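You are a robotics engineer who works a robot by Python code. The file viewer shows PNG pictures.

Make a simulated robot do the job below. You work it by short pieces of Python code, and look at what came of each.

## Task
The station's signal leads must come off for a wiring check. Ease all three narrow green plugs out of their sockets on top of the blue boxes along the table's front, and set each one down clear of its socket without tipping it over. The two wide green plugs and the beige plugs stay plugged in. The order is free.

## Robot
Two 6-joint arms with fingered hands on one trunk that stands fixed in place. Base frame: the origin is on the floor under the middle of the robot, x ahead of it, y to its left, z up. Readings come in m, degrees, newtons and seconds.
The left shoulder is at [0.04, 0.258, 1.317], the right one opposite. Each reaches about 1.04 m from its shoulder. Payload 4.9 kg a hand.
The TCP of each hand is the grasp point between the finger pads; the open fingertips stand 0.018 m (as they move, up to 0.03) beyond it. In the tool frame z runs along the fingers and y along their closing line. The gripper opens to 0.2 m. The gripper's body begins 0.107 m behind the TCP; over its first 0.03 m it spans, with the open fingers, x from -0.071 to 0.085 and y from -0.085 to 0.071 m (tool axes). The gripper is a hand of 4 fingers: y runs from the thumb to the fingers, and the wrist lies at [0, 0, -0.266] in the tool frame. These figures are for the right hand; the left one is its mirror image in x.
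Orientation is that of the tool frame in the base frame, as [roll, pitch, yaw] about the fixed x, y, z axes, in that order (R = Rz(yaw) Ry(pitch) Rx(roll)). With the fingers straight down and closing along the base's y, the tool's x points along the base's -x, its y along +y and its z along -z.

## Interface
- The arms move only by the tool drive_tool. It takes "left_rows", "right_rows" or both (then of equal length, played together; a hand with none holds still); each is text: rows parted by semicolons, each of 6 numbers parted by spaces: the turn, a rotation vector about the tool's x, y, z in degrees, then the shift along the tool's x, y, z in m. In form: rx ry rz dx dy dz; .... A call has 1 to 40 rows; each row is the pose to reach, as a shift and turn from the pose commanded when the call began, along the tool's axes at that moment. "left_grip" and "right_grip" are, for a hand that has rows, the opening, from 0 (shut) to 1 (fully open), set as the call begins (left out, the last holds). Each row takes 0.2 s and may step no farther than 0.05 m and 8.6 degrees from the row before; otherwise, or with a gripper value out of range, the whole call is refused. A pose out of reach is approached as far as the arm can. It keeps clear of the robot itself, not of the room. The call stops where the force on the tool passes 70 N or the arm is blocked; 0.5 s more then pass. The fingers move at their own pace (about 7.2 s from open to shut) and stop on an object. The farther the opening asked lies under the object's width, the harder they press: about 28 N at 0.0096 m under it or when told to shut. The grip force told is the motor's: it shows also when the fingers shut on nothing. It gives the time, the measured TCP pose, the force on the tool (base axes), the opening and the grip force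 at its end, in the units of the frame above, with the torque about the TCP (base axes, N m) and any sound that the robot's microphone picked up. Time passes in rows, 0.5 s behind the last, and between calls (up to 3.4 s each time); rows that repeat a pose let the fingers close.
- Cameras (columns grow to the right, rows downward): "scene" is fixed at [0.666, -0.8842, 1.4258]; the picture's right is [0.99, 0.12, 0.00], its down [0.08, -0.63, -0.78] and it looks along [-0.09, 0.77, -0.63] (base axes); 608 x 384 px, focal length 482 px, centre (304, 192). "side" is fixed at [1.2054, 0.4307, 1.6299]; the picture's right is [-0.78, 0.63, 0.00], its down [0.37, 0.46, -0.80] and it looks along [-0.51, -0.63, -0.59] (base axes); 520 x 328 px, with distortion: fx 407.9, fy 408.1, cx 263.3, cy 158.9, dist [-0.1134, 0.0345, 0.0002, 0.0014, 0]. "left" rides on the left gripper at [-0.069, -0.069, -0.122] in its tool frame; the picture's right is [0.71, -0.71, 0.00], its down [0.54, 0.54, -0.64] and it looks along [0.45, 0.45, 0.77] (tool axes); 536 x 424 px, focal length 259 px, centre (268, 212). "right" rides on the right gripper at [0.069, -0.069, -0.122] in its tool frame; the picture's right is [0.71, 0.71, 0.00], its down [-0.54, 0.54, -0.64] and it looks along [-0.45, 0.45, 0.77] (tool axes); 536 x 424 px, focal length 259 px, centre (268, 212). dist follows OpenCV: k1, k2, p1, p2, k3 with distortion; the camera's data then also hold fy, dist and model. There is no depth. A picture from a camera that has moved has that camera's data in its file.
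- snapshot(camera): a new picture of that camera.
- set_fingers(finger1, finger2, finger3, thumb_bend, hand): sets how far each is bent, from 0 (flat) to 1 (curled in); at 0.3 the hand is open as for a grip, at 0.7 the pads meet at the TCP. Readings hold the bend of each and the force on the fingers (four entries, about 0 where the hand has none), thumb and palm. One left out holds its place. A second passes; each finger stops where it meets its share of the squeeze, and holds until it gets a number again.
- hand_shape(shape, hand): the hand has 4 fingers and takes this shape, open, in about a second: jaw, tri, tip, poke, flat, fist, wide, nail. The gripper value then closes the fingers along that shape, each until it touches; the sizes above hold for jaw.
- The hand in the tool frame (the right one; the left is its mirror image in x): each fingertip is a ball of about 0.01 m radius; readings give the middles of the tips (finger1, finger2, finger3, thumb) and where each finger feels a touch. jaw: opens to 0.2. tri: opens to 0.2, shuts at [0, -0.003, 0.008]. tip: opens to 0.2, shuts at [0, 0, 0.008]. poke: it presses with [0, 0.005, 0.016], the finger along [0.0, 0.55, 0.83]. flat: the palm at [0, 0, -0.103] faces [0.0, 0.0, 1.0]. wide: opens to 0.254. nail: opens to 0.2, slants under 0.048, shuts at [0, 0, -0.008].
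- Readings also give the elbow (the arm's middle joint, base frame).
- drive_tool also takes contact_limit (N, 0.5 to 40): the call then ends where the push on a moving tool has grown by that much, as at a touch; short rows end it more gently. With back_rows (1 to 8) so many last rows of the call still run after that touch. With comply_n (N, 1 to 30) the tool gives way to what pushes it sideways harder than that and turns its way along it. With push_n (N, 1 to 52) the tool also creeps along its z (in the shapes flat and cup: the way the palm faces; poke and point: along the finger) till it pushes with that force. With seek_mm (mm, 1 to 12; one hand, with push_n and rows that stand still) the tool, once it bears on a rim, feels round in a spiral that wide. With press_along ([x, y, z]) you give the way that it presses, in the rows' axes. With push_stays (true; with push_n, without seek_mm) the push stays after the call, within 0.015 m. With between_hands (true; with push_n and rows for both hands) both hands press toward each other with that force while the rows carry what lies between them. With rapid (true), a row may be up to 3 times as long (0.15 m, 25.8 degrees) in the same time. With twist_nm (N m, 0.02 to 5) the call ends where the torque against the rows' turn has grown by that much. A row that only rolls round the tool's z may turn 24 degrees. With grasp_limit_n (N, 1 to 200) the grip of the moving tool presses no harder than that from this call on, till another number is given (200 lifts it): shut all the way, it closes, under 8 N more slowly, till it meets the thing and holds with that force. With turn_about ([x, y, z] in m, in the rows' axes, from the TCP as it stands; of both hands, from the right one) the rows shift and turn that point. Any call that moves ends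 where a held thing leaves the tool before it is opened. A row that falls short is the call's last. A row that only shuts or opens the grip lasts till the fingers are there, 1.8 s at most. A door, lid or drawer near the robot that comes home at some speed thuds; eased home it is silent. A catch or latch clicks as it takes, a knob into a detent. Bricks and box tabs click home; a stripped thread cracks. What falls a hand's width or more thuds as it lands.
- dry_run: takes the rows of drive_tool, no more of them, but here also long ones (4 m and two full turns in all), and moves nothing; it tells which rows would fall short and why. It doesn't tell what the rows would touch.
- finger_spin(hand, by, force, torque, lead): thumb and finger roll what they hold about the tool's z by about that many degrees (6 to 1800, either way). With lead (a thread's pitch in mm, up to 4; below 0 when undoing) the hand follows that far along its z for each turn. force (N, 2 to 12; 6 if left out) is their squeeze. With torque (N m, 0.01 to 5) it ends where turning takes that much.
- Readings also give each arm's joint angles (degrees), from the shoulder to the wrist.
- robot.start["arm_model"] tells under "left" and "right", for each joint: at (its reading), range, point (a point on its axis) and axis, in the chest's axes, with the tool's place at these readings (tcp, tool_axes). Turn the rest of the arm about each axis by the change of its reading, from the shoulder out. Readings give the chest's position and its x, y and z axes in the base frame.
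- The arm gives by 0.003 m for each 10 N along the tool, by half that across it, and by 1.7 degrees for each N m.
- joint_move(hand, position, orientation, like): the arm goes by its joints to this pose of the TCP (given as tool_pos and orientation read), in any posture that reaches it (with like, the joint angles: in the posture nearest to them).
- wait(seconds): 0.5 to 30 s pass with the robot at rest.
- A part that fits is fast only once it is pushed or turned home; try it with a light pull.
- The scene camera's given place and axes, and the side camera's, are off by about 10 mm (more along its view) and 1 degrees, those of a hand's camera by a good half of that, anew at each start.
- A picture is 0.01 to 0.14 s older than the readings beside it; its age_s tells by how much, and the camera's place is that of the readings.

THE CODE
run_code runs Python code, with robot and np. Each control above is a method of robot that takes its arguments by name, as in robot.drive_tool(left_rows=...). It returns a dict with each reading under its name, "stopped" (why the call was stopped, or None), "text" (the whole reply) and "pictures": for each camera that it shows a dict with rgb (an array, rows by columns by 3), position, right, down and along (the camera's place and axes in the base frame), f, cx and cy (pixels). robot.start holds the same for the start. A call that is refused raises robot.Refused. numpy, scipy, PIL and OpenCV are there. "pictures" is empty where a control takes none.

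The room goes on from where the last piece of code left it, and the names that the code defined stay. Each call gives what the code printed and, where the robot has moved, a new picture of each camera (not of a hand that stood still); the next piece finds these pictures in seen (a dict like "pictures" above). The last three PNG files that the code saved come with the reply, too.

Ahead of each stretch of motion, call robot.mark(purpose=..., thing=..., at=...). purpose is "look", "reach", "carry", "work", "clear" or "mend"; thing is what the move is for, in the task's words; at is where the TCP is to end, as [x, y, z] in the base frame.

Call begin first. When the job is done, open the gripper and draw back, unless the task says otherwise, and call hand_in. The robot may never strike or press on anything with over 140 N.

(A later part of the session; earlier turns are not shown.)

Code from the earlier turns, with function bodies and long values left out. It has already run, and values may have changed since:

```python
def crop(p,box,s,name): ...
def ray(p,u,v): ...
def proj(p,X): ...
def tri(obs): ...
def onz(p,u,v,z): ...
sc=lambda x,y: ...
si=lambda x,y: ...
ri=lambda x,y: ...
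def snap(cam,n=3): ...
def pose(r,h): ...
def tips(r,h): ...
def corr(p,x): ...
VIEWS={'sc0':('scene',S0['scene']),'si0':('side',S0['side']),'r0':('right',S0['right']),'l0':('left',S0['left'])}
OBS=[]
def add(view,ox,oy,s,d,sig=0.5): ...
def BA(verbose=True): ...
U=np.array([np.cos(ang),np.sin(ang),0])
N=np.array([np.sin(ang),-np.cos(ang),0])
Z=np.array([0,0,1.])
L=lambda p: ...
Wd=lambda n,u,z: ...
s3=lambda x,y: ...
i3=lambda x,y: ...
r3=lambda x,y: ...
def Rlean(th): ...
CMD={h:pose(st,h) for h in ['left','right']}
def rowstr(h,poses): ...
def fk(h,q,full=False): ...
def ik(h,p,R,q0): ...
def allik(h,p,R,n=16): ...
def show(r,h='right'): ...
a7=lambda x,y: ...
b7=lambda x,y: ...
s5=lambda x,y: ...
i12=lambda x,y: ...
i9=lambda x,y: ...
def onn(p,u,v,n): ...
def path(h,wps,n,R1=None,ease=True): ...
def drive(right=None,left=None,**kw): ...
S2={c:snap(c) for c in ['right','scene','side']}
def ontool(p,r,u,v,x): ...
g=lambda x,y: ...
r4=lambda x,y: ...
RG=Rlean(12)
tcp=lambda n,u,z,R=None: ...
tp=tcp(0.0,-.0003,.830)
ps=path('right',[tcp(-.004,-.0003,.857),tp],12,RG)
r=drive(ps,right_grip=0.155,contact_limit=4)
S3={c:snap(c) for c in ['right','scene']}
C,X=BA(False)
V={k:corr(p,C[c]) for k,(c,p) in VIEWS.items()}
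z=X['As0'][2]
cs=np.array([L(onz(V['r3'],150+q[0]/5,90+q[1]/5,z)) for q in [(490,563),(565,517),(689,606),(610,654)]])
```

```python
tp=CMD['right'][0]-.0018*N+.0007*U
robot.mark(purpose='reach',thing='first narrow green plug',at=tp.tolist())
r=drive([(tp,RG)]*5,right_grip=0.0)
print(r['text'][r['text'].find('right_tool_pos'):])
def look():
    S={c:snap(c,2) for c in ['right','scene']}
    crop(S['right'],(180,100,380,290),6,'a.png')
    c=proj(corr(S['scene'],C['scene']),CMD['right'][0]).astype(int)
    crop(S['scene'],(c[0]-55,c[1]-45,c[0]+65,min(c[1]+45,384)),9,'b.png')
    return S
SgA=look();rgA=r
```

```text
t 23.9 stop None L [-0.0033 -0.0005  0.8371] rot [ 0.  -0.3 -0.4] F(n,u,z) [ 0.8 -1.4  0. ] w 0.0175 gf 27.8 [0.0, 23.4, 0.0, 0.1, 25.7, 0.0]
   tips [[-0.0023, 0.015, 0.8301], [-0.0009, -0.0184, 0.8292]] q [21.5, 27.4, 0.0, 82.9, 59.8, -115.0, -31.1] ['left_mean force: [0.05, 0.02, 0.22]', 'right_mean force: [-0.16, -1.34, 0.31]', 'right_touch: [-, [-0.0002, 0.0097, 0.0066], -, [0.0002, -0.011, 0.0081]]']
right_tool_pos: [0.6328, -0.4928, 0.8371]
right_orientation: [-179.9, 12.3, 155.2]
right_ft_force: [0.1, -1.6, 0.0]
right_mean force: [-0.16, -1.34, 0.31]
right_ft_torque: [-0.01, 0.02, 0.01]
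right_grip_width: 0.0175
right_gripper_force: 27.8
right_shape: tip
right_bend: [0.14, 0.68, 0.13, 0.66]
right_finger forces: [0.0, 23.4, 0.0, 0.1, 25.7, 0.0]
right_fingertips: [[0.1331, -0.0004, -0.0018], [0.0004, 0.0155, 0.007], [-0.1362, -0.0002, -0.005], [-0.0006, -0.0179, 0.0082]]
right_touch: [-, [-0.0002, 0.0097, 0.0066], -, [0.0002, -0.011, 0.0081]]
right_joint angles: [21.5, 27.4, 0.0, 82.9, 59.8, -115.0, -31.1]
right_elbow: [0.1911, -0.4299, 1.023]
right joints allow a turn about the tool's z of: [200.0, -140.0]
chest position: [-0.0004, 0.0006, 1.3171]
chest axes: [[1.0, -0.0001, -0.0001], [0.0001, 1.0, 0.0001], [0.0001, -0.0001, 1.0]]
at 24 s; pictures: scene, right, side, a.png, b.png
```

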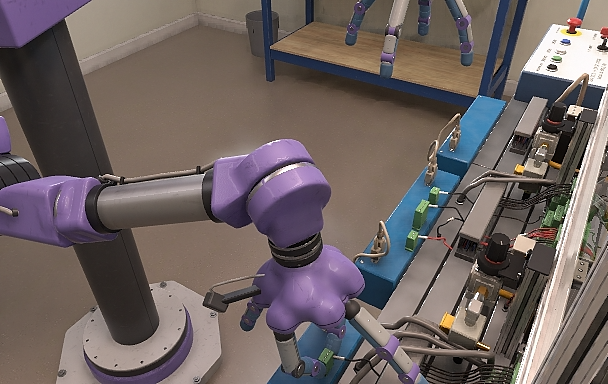

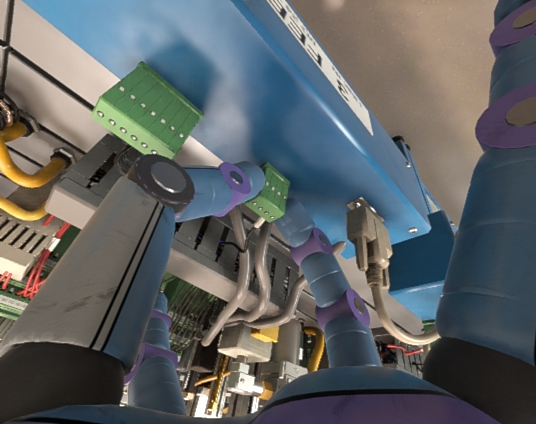

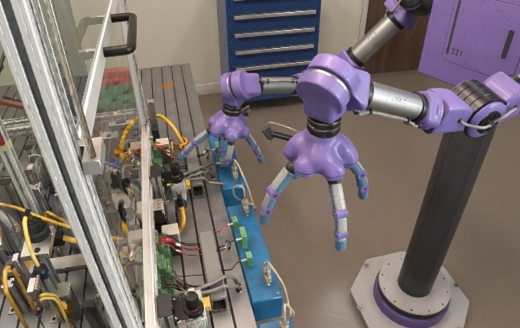

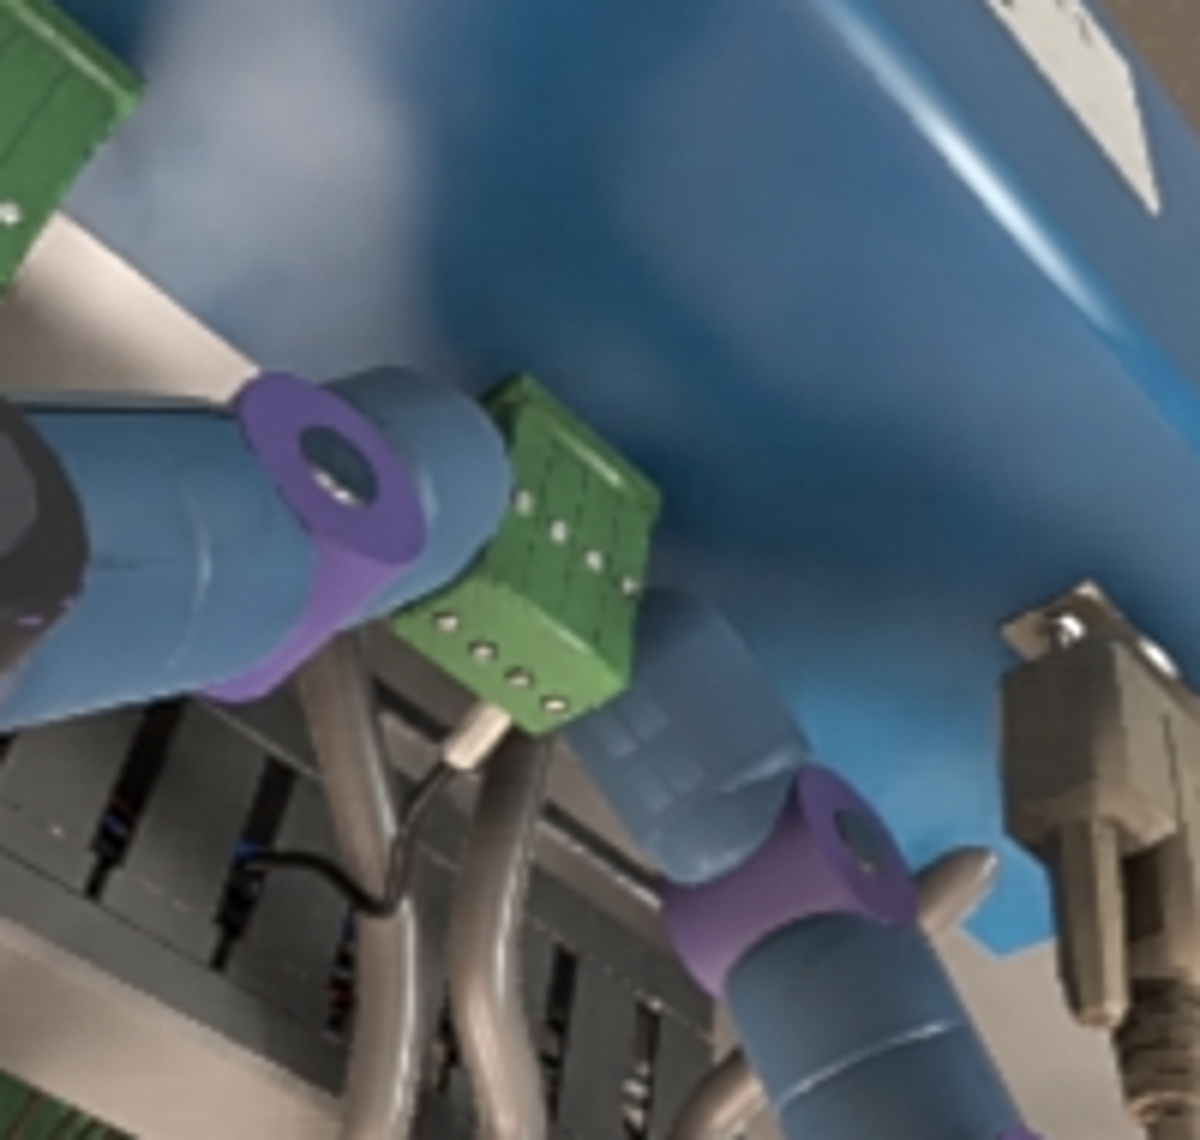

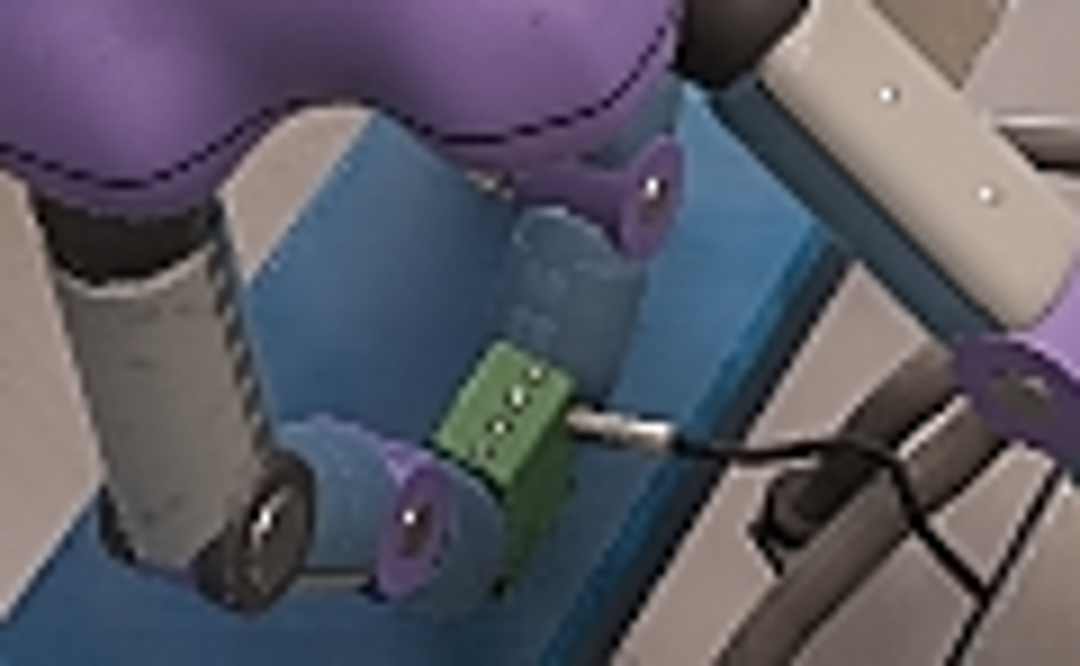

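```python
gA=CMD['right'][0].copy()
tp=gA+.016*Z
robot.mark(purpose='work',thing='first narrow green plug',at=tp.tolist())
r=drive(path('right',[tp],14,ease=False))
print(r['right_bend'])
S=look()
```

```text
t 27.0 stop None L [-0.0042  0.0002  0.8543] rot [-0.1 -0.3 -0.4] F(n,u,z) [ 0.7  0.1 -0.5] w 0.0175 gf 28.0 [0.1, 25.6, 0.0, 0.1, 25.5, 0.0]
   tips [[-0.0032, 0.0157, 0.8474], [-0.0027, -0.0175, 0.8475]] q [22.2, 28.0, 0.0, 84.2, 62.0, -117.7, -29.2] ['right_touch: [-, [0.0003, 0.0099, 0.0072], -, [0.0001, -0.0109, 0.0077]]', 'heard: pop']
[0.26, 0.68, 0.26, 0.66]
at 27 s; pictures: scene, right, side, a.png, b.png
```

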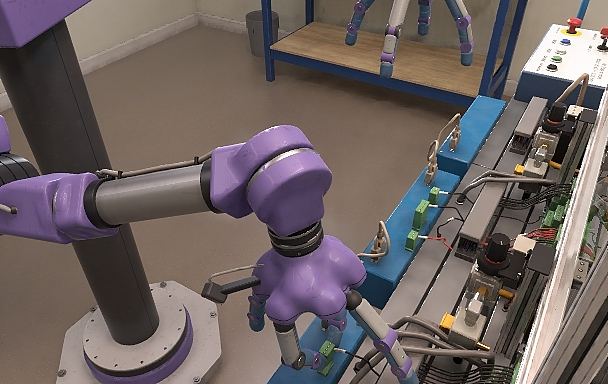

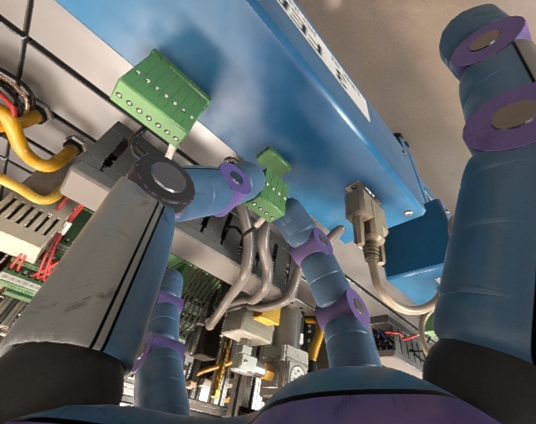

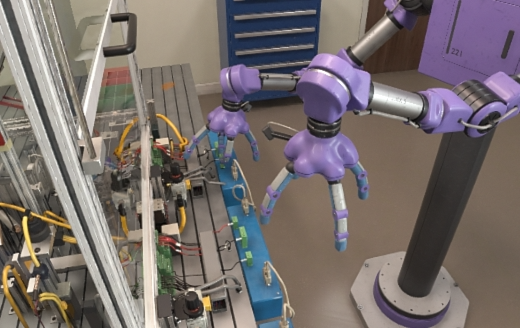

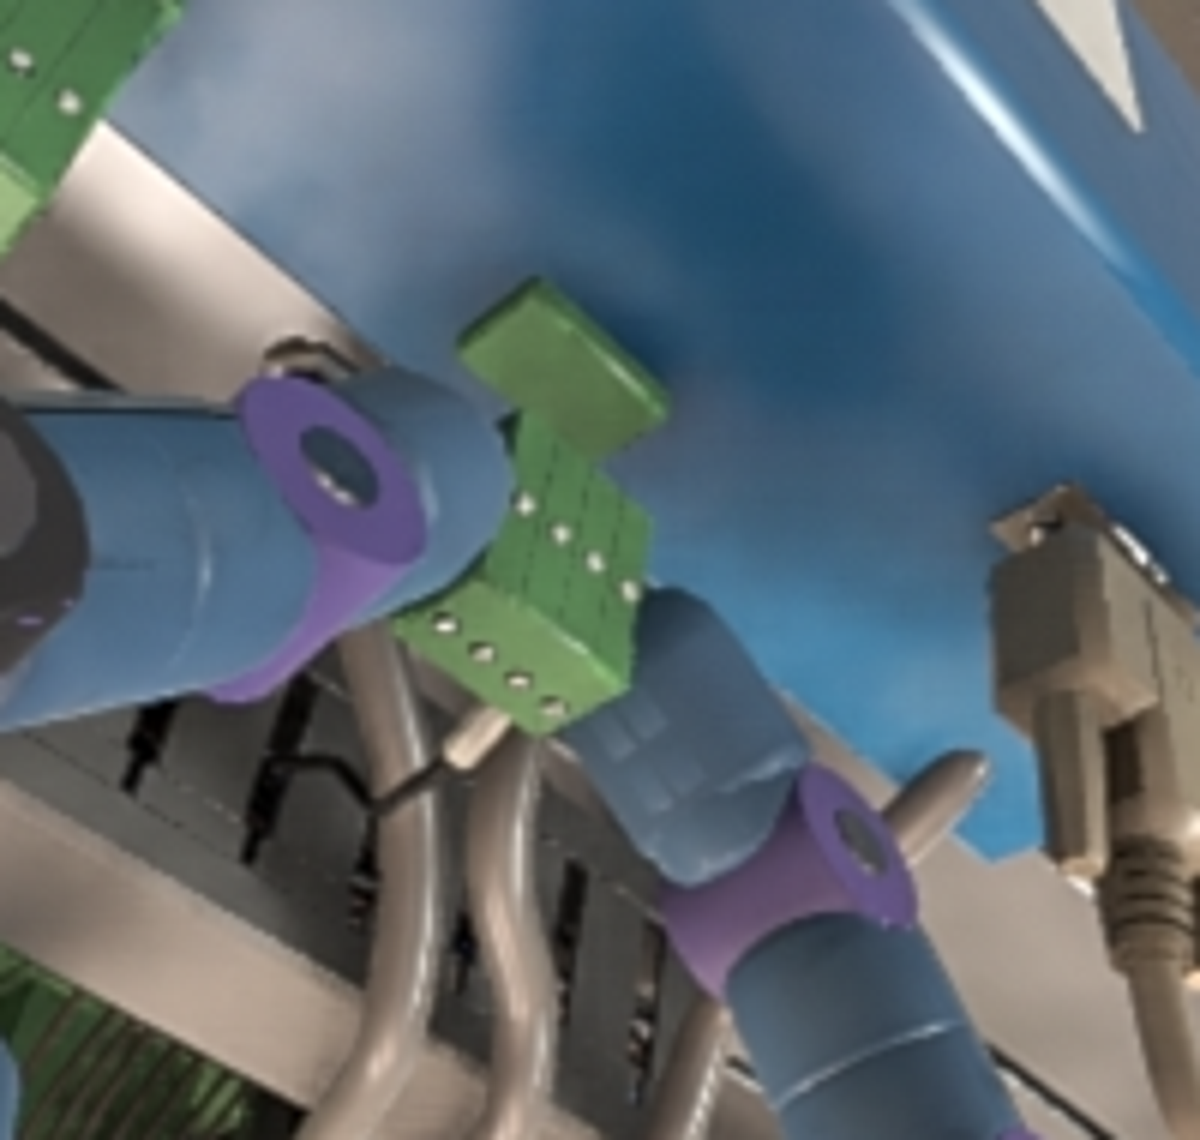

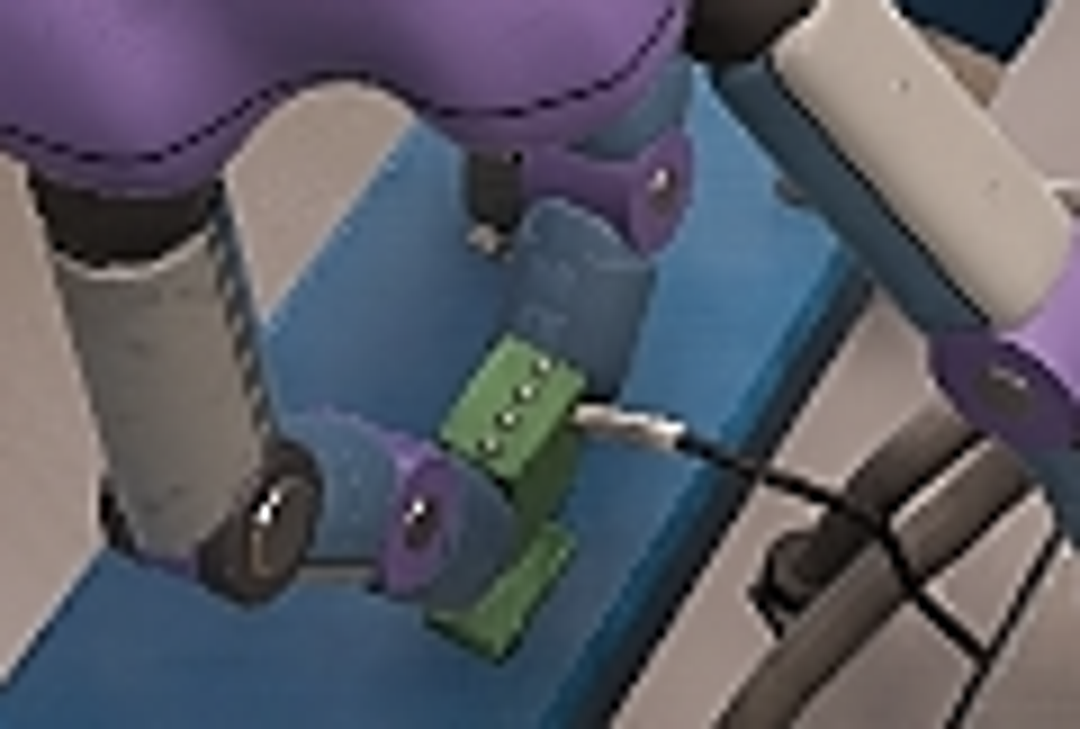

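```python
r4_=r;S4={c:snap(c,2) for c in ['right','scene','side']}
print(r['right_fingertips'],L(tips(r,'right')))
crop(S4['right'],(0,0,536,424),3,'a.png')
crop(S2['right'],(0,0,536,424),3,'b.png')
crop(S4['scene'],(280,280,470,384),7,'c.png')
```

```text
[[0.1157, 0.0004, 0.0056], [0.0004, 0.0155, 0.007], [-0.1152, -0.0003, 0.0056], [0.0001, -0.0177, 0.0069]] [[-0.1161 -0.0002  0.8242]
 [-0.0032  0.0157  0.8474]
 [ 0.1095  0.0007  0.8734]
 [-0.0027 -0.0175  0.8475]]
at 27 s; pictures: a.png, b.png, c.png
```

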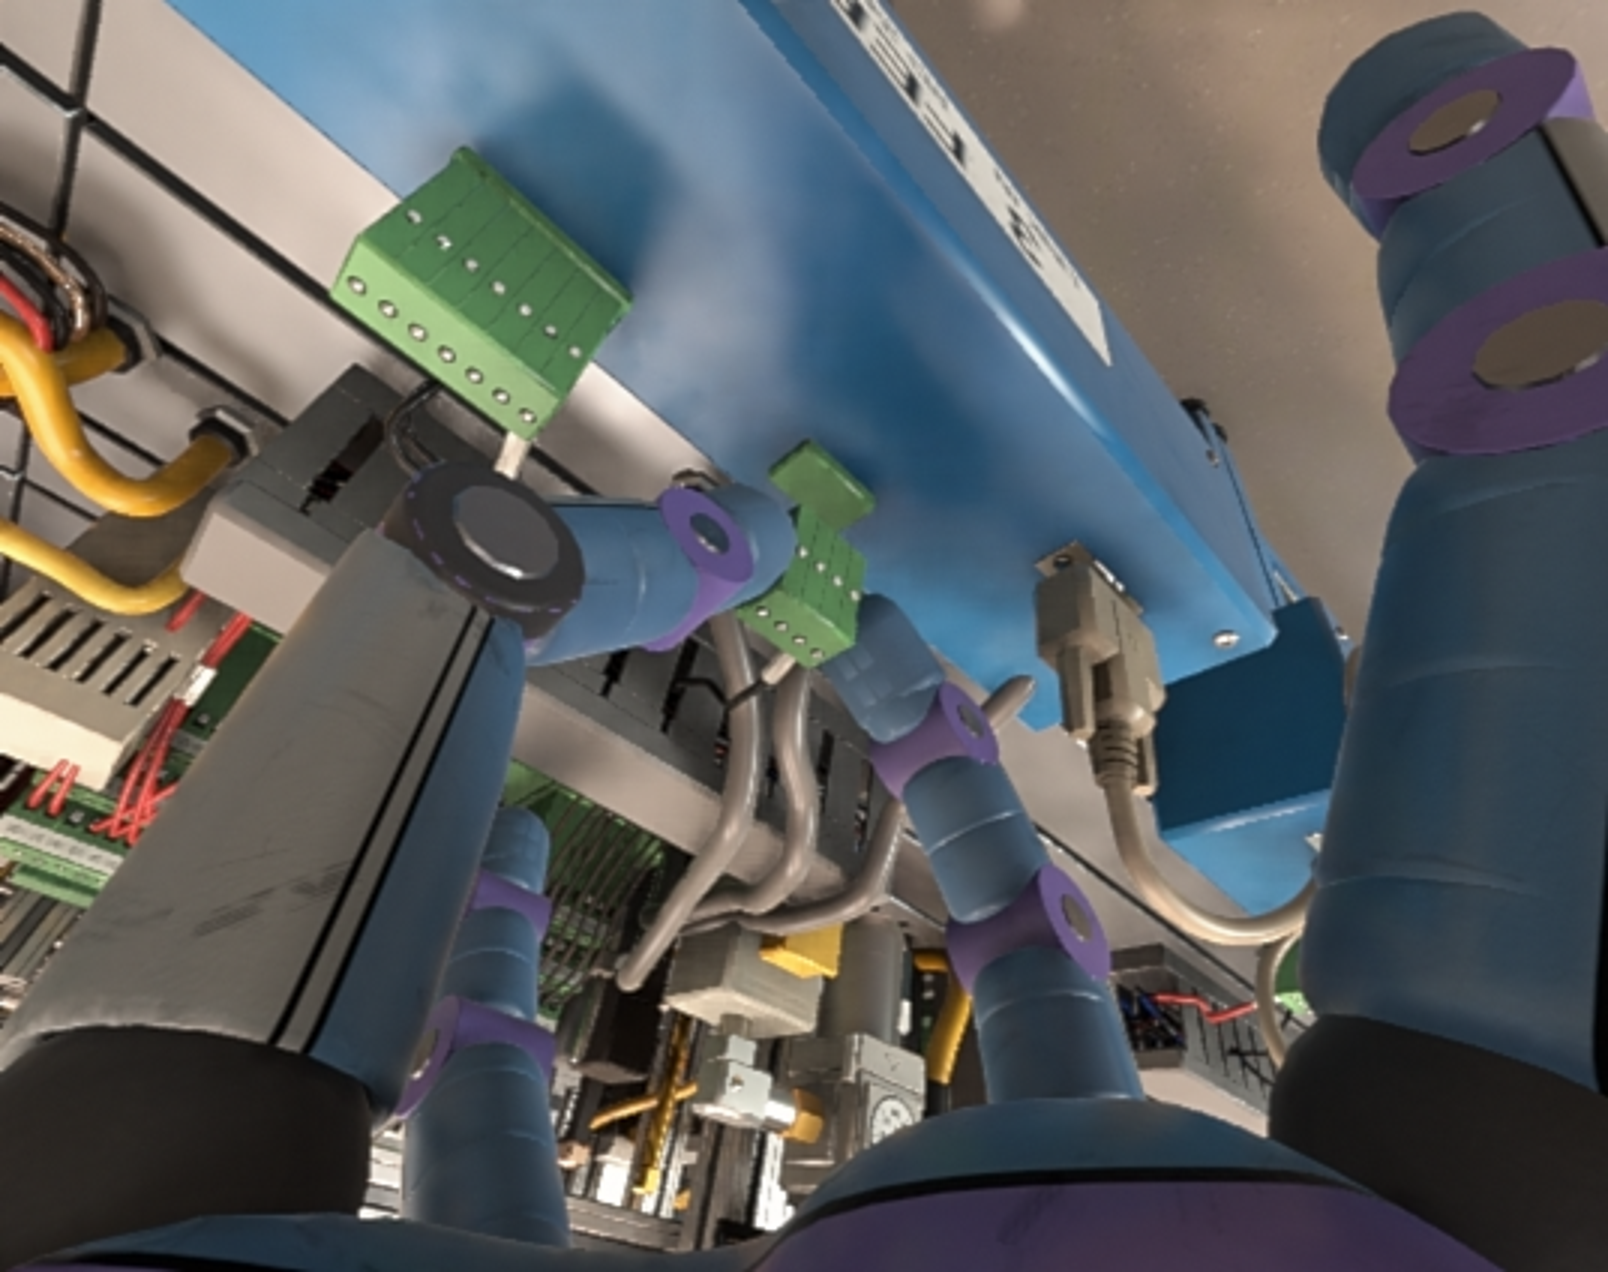

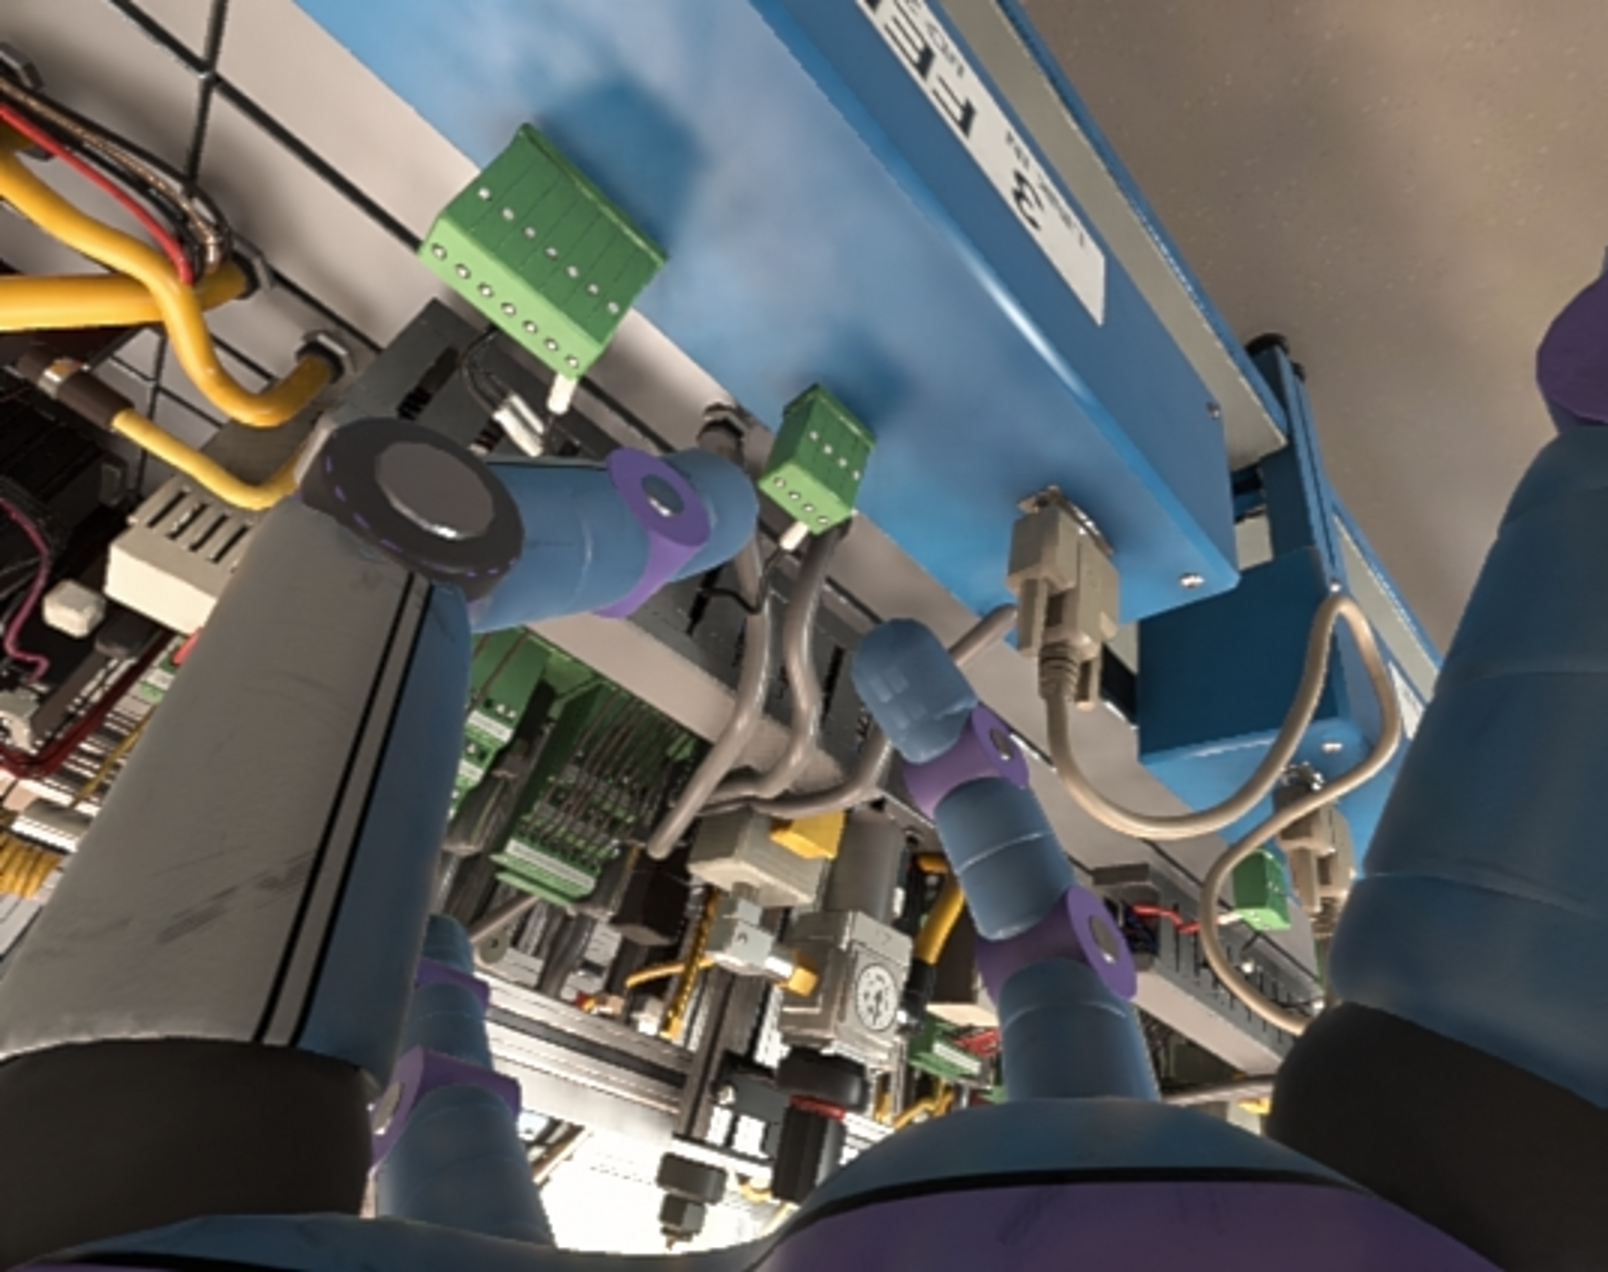

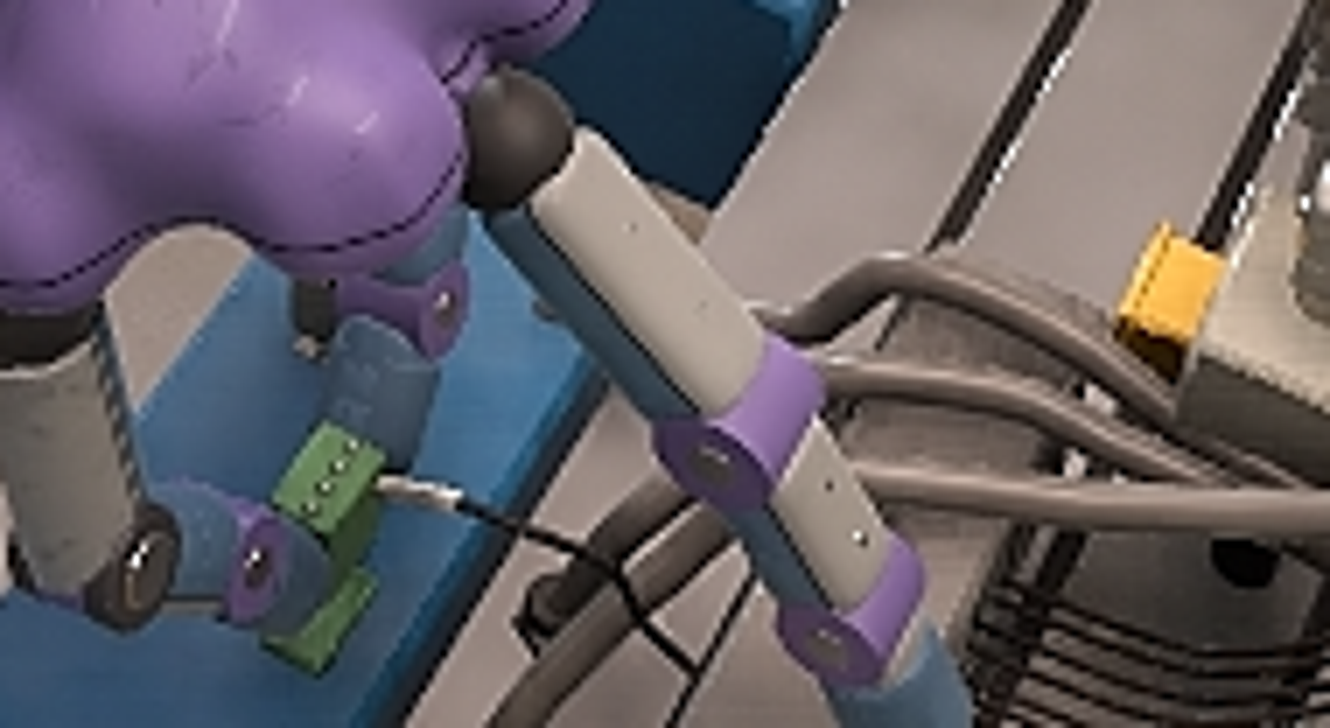

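```python
v4=corr(S4['right'],C['right']);v2=V['r2'];v1=V['r1'];v0=V['r0']
def line_nz(obs):
    A=[];b=[]
    for p,u,v in obs:
        o,d=ray(p,u,v);o=L(o);d=np.array([d@N,d[2]]);d/=np.linalg.norm(d);m=np.array([-d[1],d[0]]);A.append(m);b.append(m@o[[0,2]])
    x=np.linalg.lstsq(np.array(A),np.array(b),rcond=None)[0];return x,np.array(A)@x-b
print('front top',line_nz([(v4,214/3,508/3),(v4,600/3,725/3),(V['r1'],160+200/7,45+865/7),(V['sc0'],280+700/7,280+675/7),(V['sc0'],290+848/5,150+410/5),(V['si0'],170+260/6,120+660/6)]))
print('back top',line_nz([(v4,185/3,583/3),(v4,600/3,797/3),(V['r1'],160+200/7,45+865/7),(V['sc0'],290+945/5,150+445/5),(V['si0'],170+180/6,120+675/6)]))
print('front top',line_nz([(v4,214/3,508/3),(v4,600/3,725/3),(V['r1'],160+200/7,45+735/7),(V['sc0'],280+700/7,280+675/7),(V['sc0'],290+848/5,150+410/5),(V['si0'],170+260/6,120+660/6)]))
print(proj(v4,tips(r,'right'))*3)
print(L(tri([(v4,180+378/6,100+806/6),(V['r3'],150+482/5,90+798/5),(V['sc0'],280+615/7,280+570/7)])[0]))
```

```text
front top (array([0.0749, 0.8584]), array([ 0.0057,  0.0075, -0.014 , -0.0001, -0.0017,  0.0031]))
back top (array([0.1071, 0.8517]), array([-0.0009,  0.001 , -0.0002, -0.0007,  0.0008]))
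front top (array([0.0735, 0.8514]), array([-0.001 ,  0.0008, -0.    , -0.0002, -0.0019,  0.0022]))
[[1385.2757  127.0348]
 [ 856.1204  634.3719]
 [ 508.567   839.8074]
 [ 740.3837  545.2865]]
[0.0486 0.0224 0.8382]
at 27 s; pictures: none, as the robot has not moved
```

```python
tp=gA-.032*N-.022*U+.012*Z
robot.mark(purpose='carry',thing='first narrow green plug',at=(tp-.015*Z).tolist())
r=drive(path('right',[tp],10),contact_limit=3,grasp_limit_n=10)
print(r['right_bend'],L(tips(r,'right')))
S=look()
```

```text
t 28.7 stop stopped in row 5 (right hand): the force on the tool changed by as much as was asked; the commanded pose now lies on the row's line, as far along as the tool got L [-0.012  -0.005   0.8529] rot [-0.2 -0.1 -0.1] F(n,u,z) [-0.2  0.  -0.8] w 0.0164 gf 10.9 [0.0, 9.8, 0.0, 0.1, 9.5, 0.0]
   tips [[-0.0107, 0.0127, 0.8449], [-0.0105, -0.0221, 0.8449]] q [20.6, 29.4, 0.0, 85.9, 64.0, -118.0, -28.1] ['right_touch: [-, [0.0005, 0.0111, 0.0084], -, [-0.0001, -0.0103, 0.0082]]']
[0.26, 0.67, 0.27, 0.67] [[-0.124  -0.0048  0.8232]
 [-0.0107  0.0127  0.8449]
 [ 0.1014 -0.0046  0.8712]
 [-0.0105 -0.0221  0.8449]]
at 29 s; pictures: scene, right, side, a.png, b.png
```

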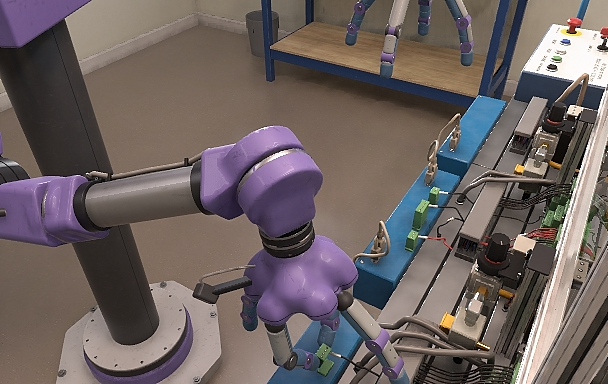

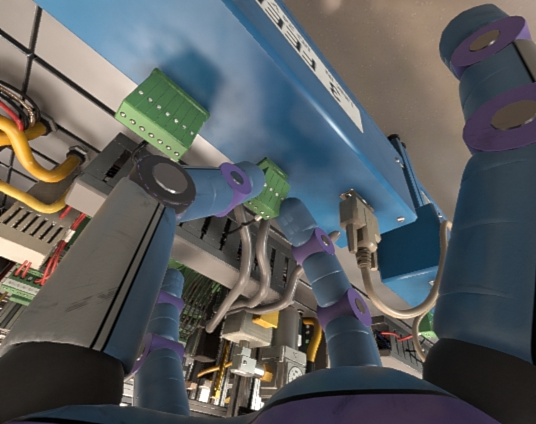

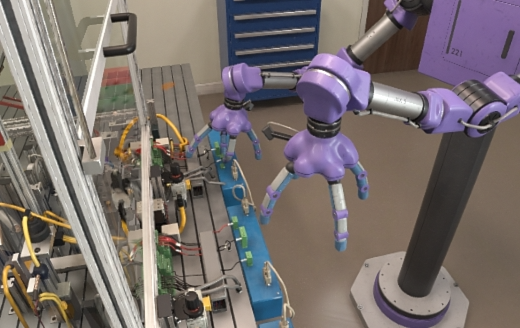

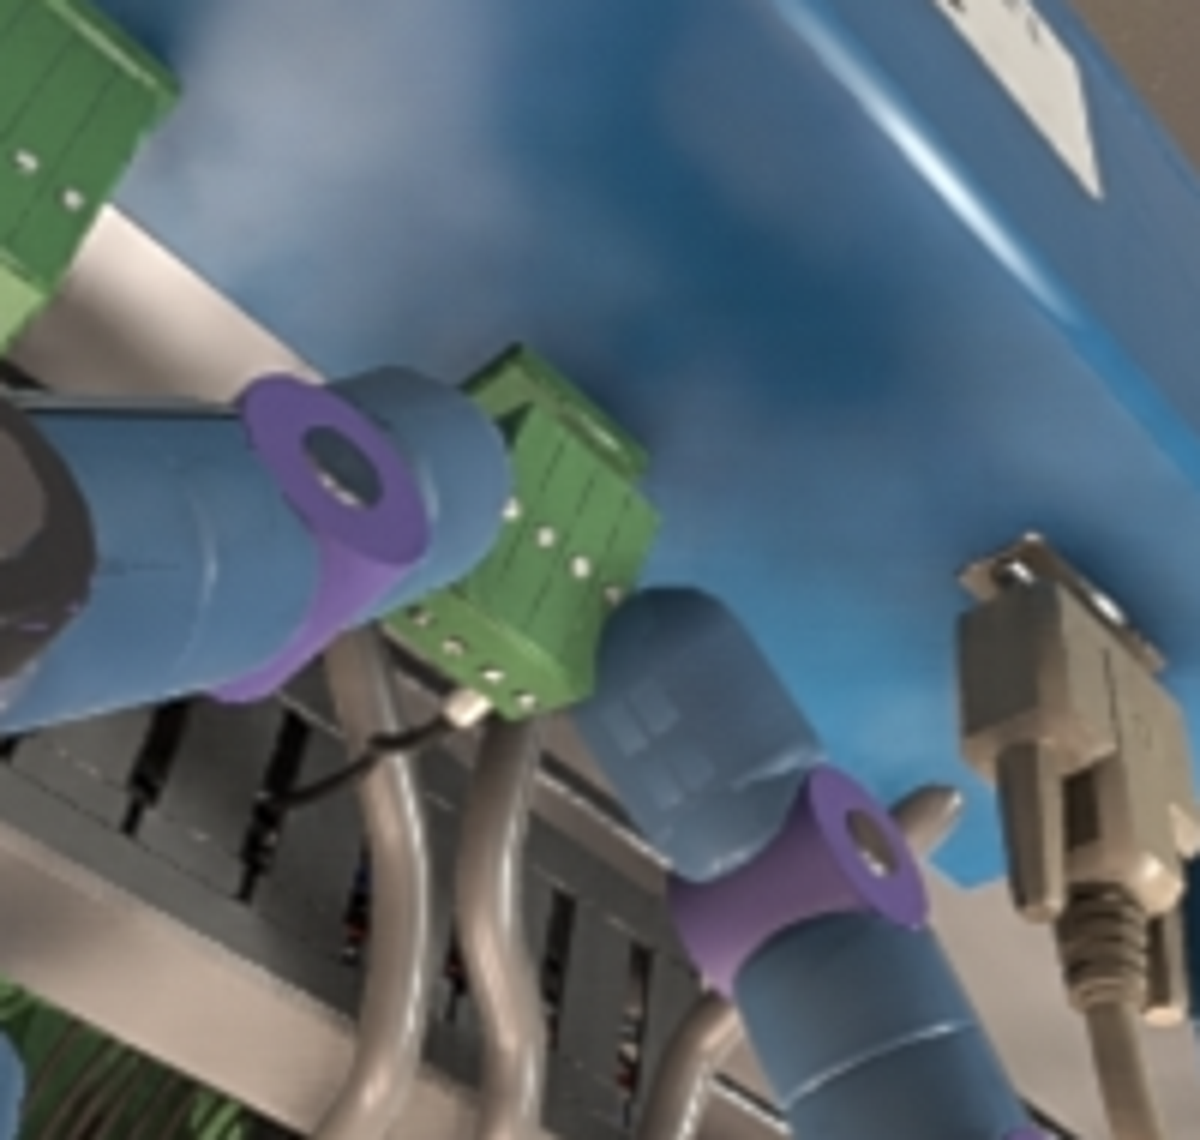

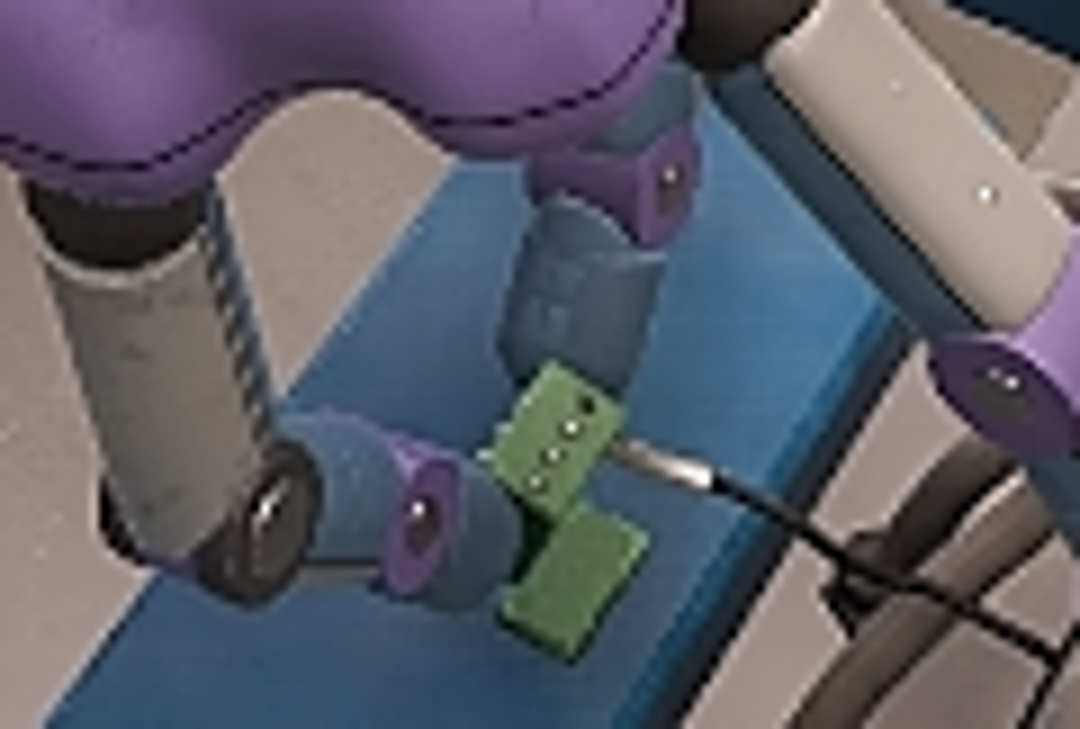

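```python
r5=r;S5={c:snap(c,3) for c in ['right','scene','side']}
crop(S5['right'],(215,150,305,245),12,'a.png')
crop(S4['right'],(215,150,305,245),12,'b.png')
crop(S5['scene'],(300,330,390,384),14,'c.png')
```

```text
at 29 s; pictures: a.png, b.png, c.png
```

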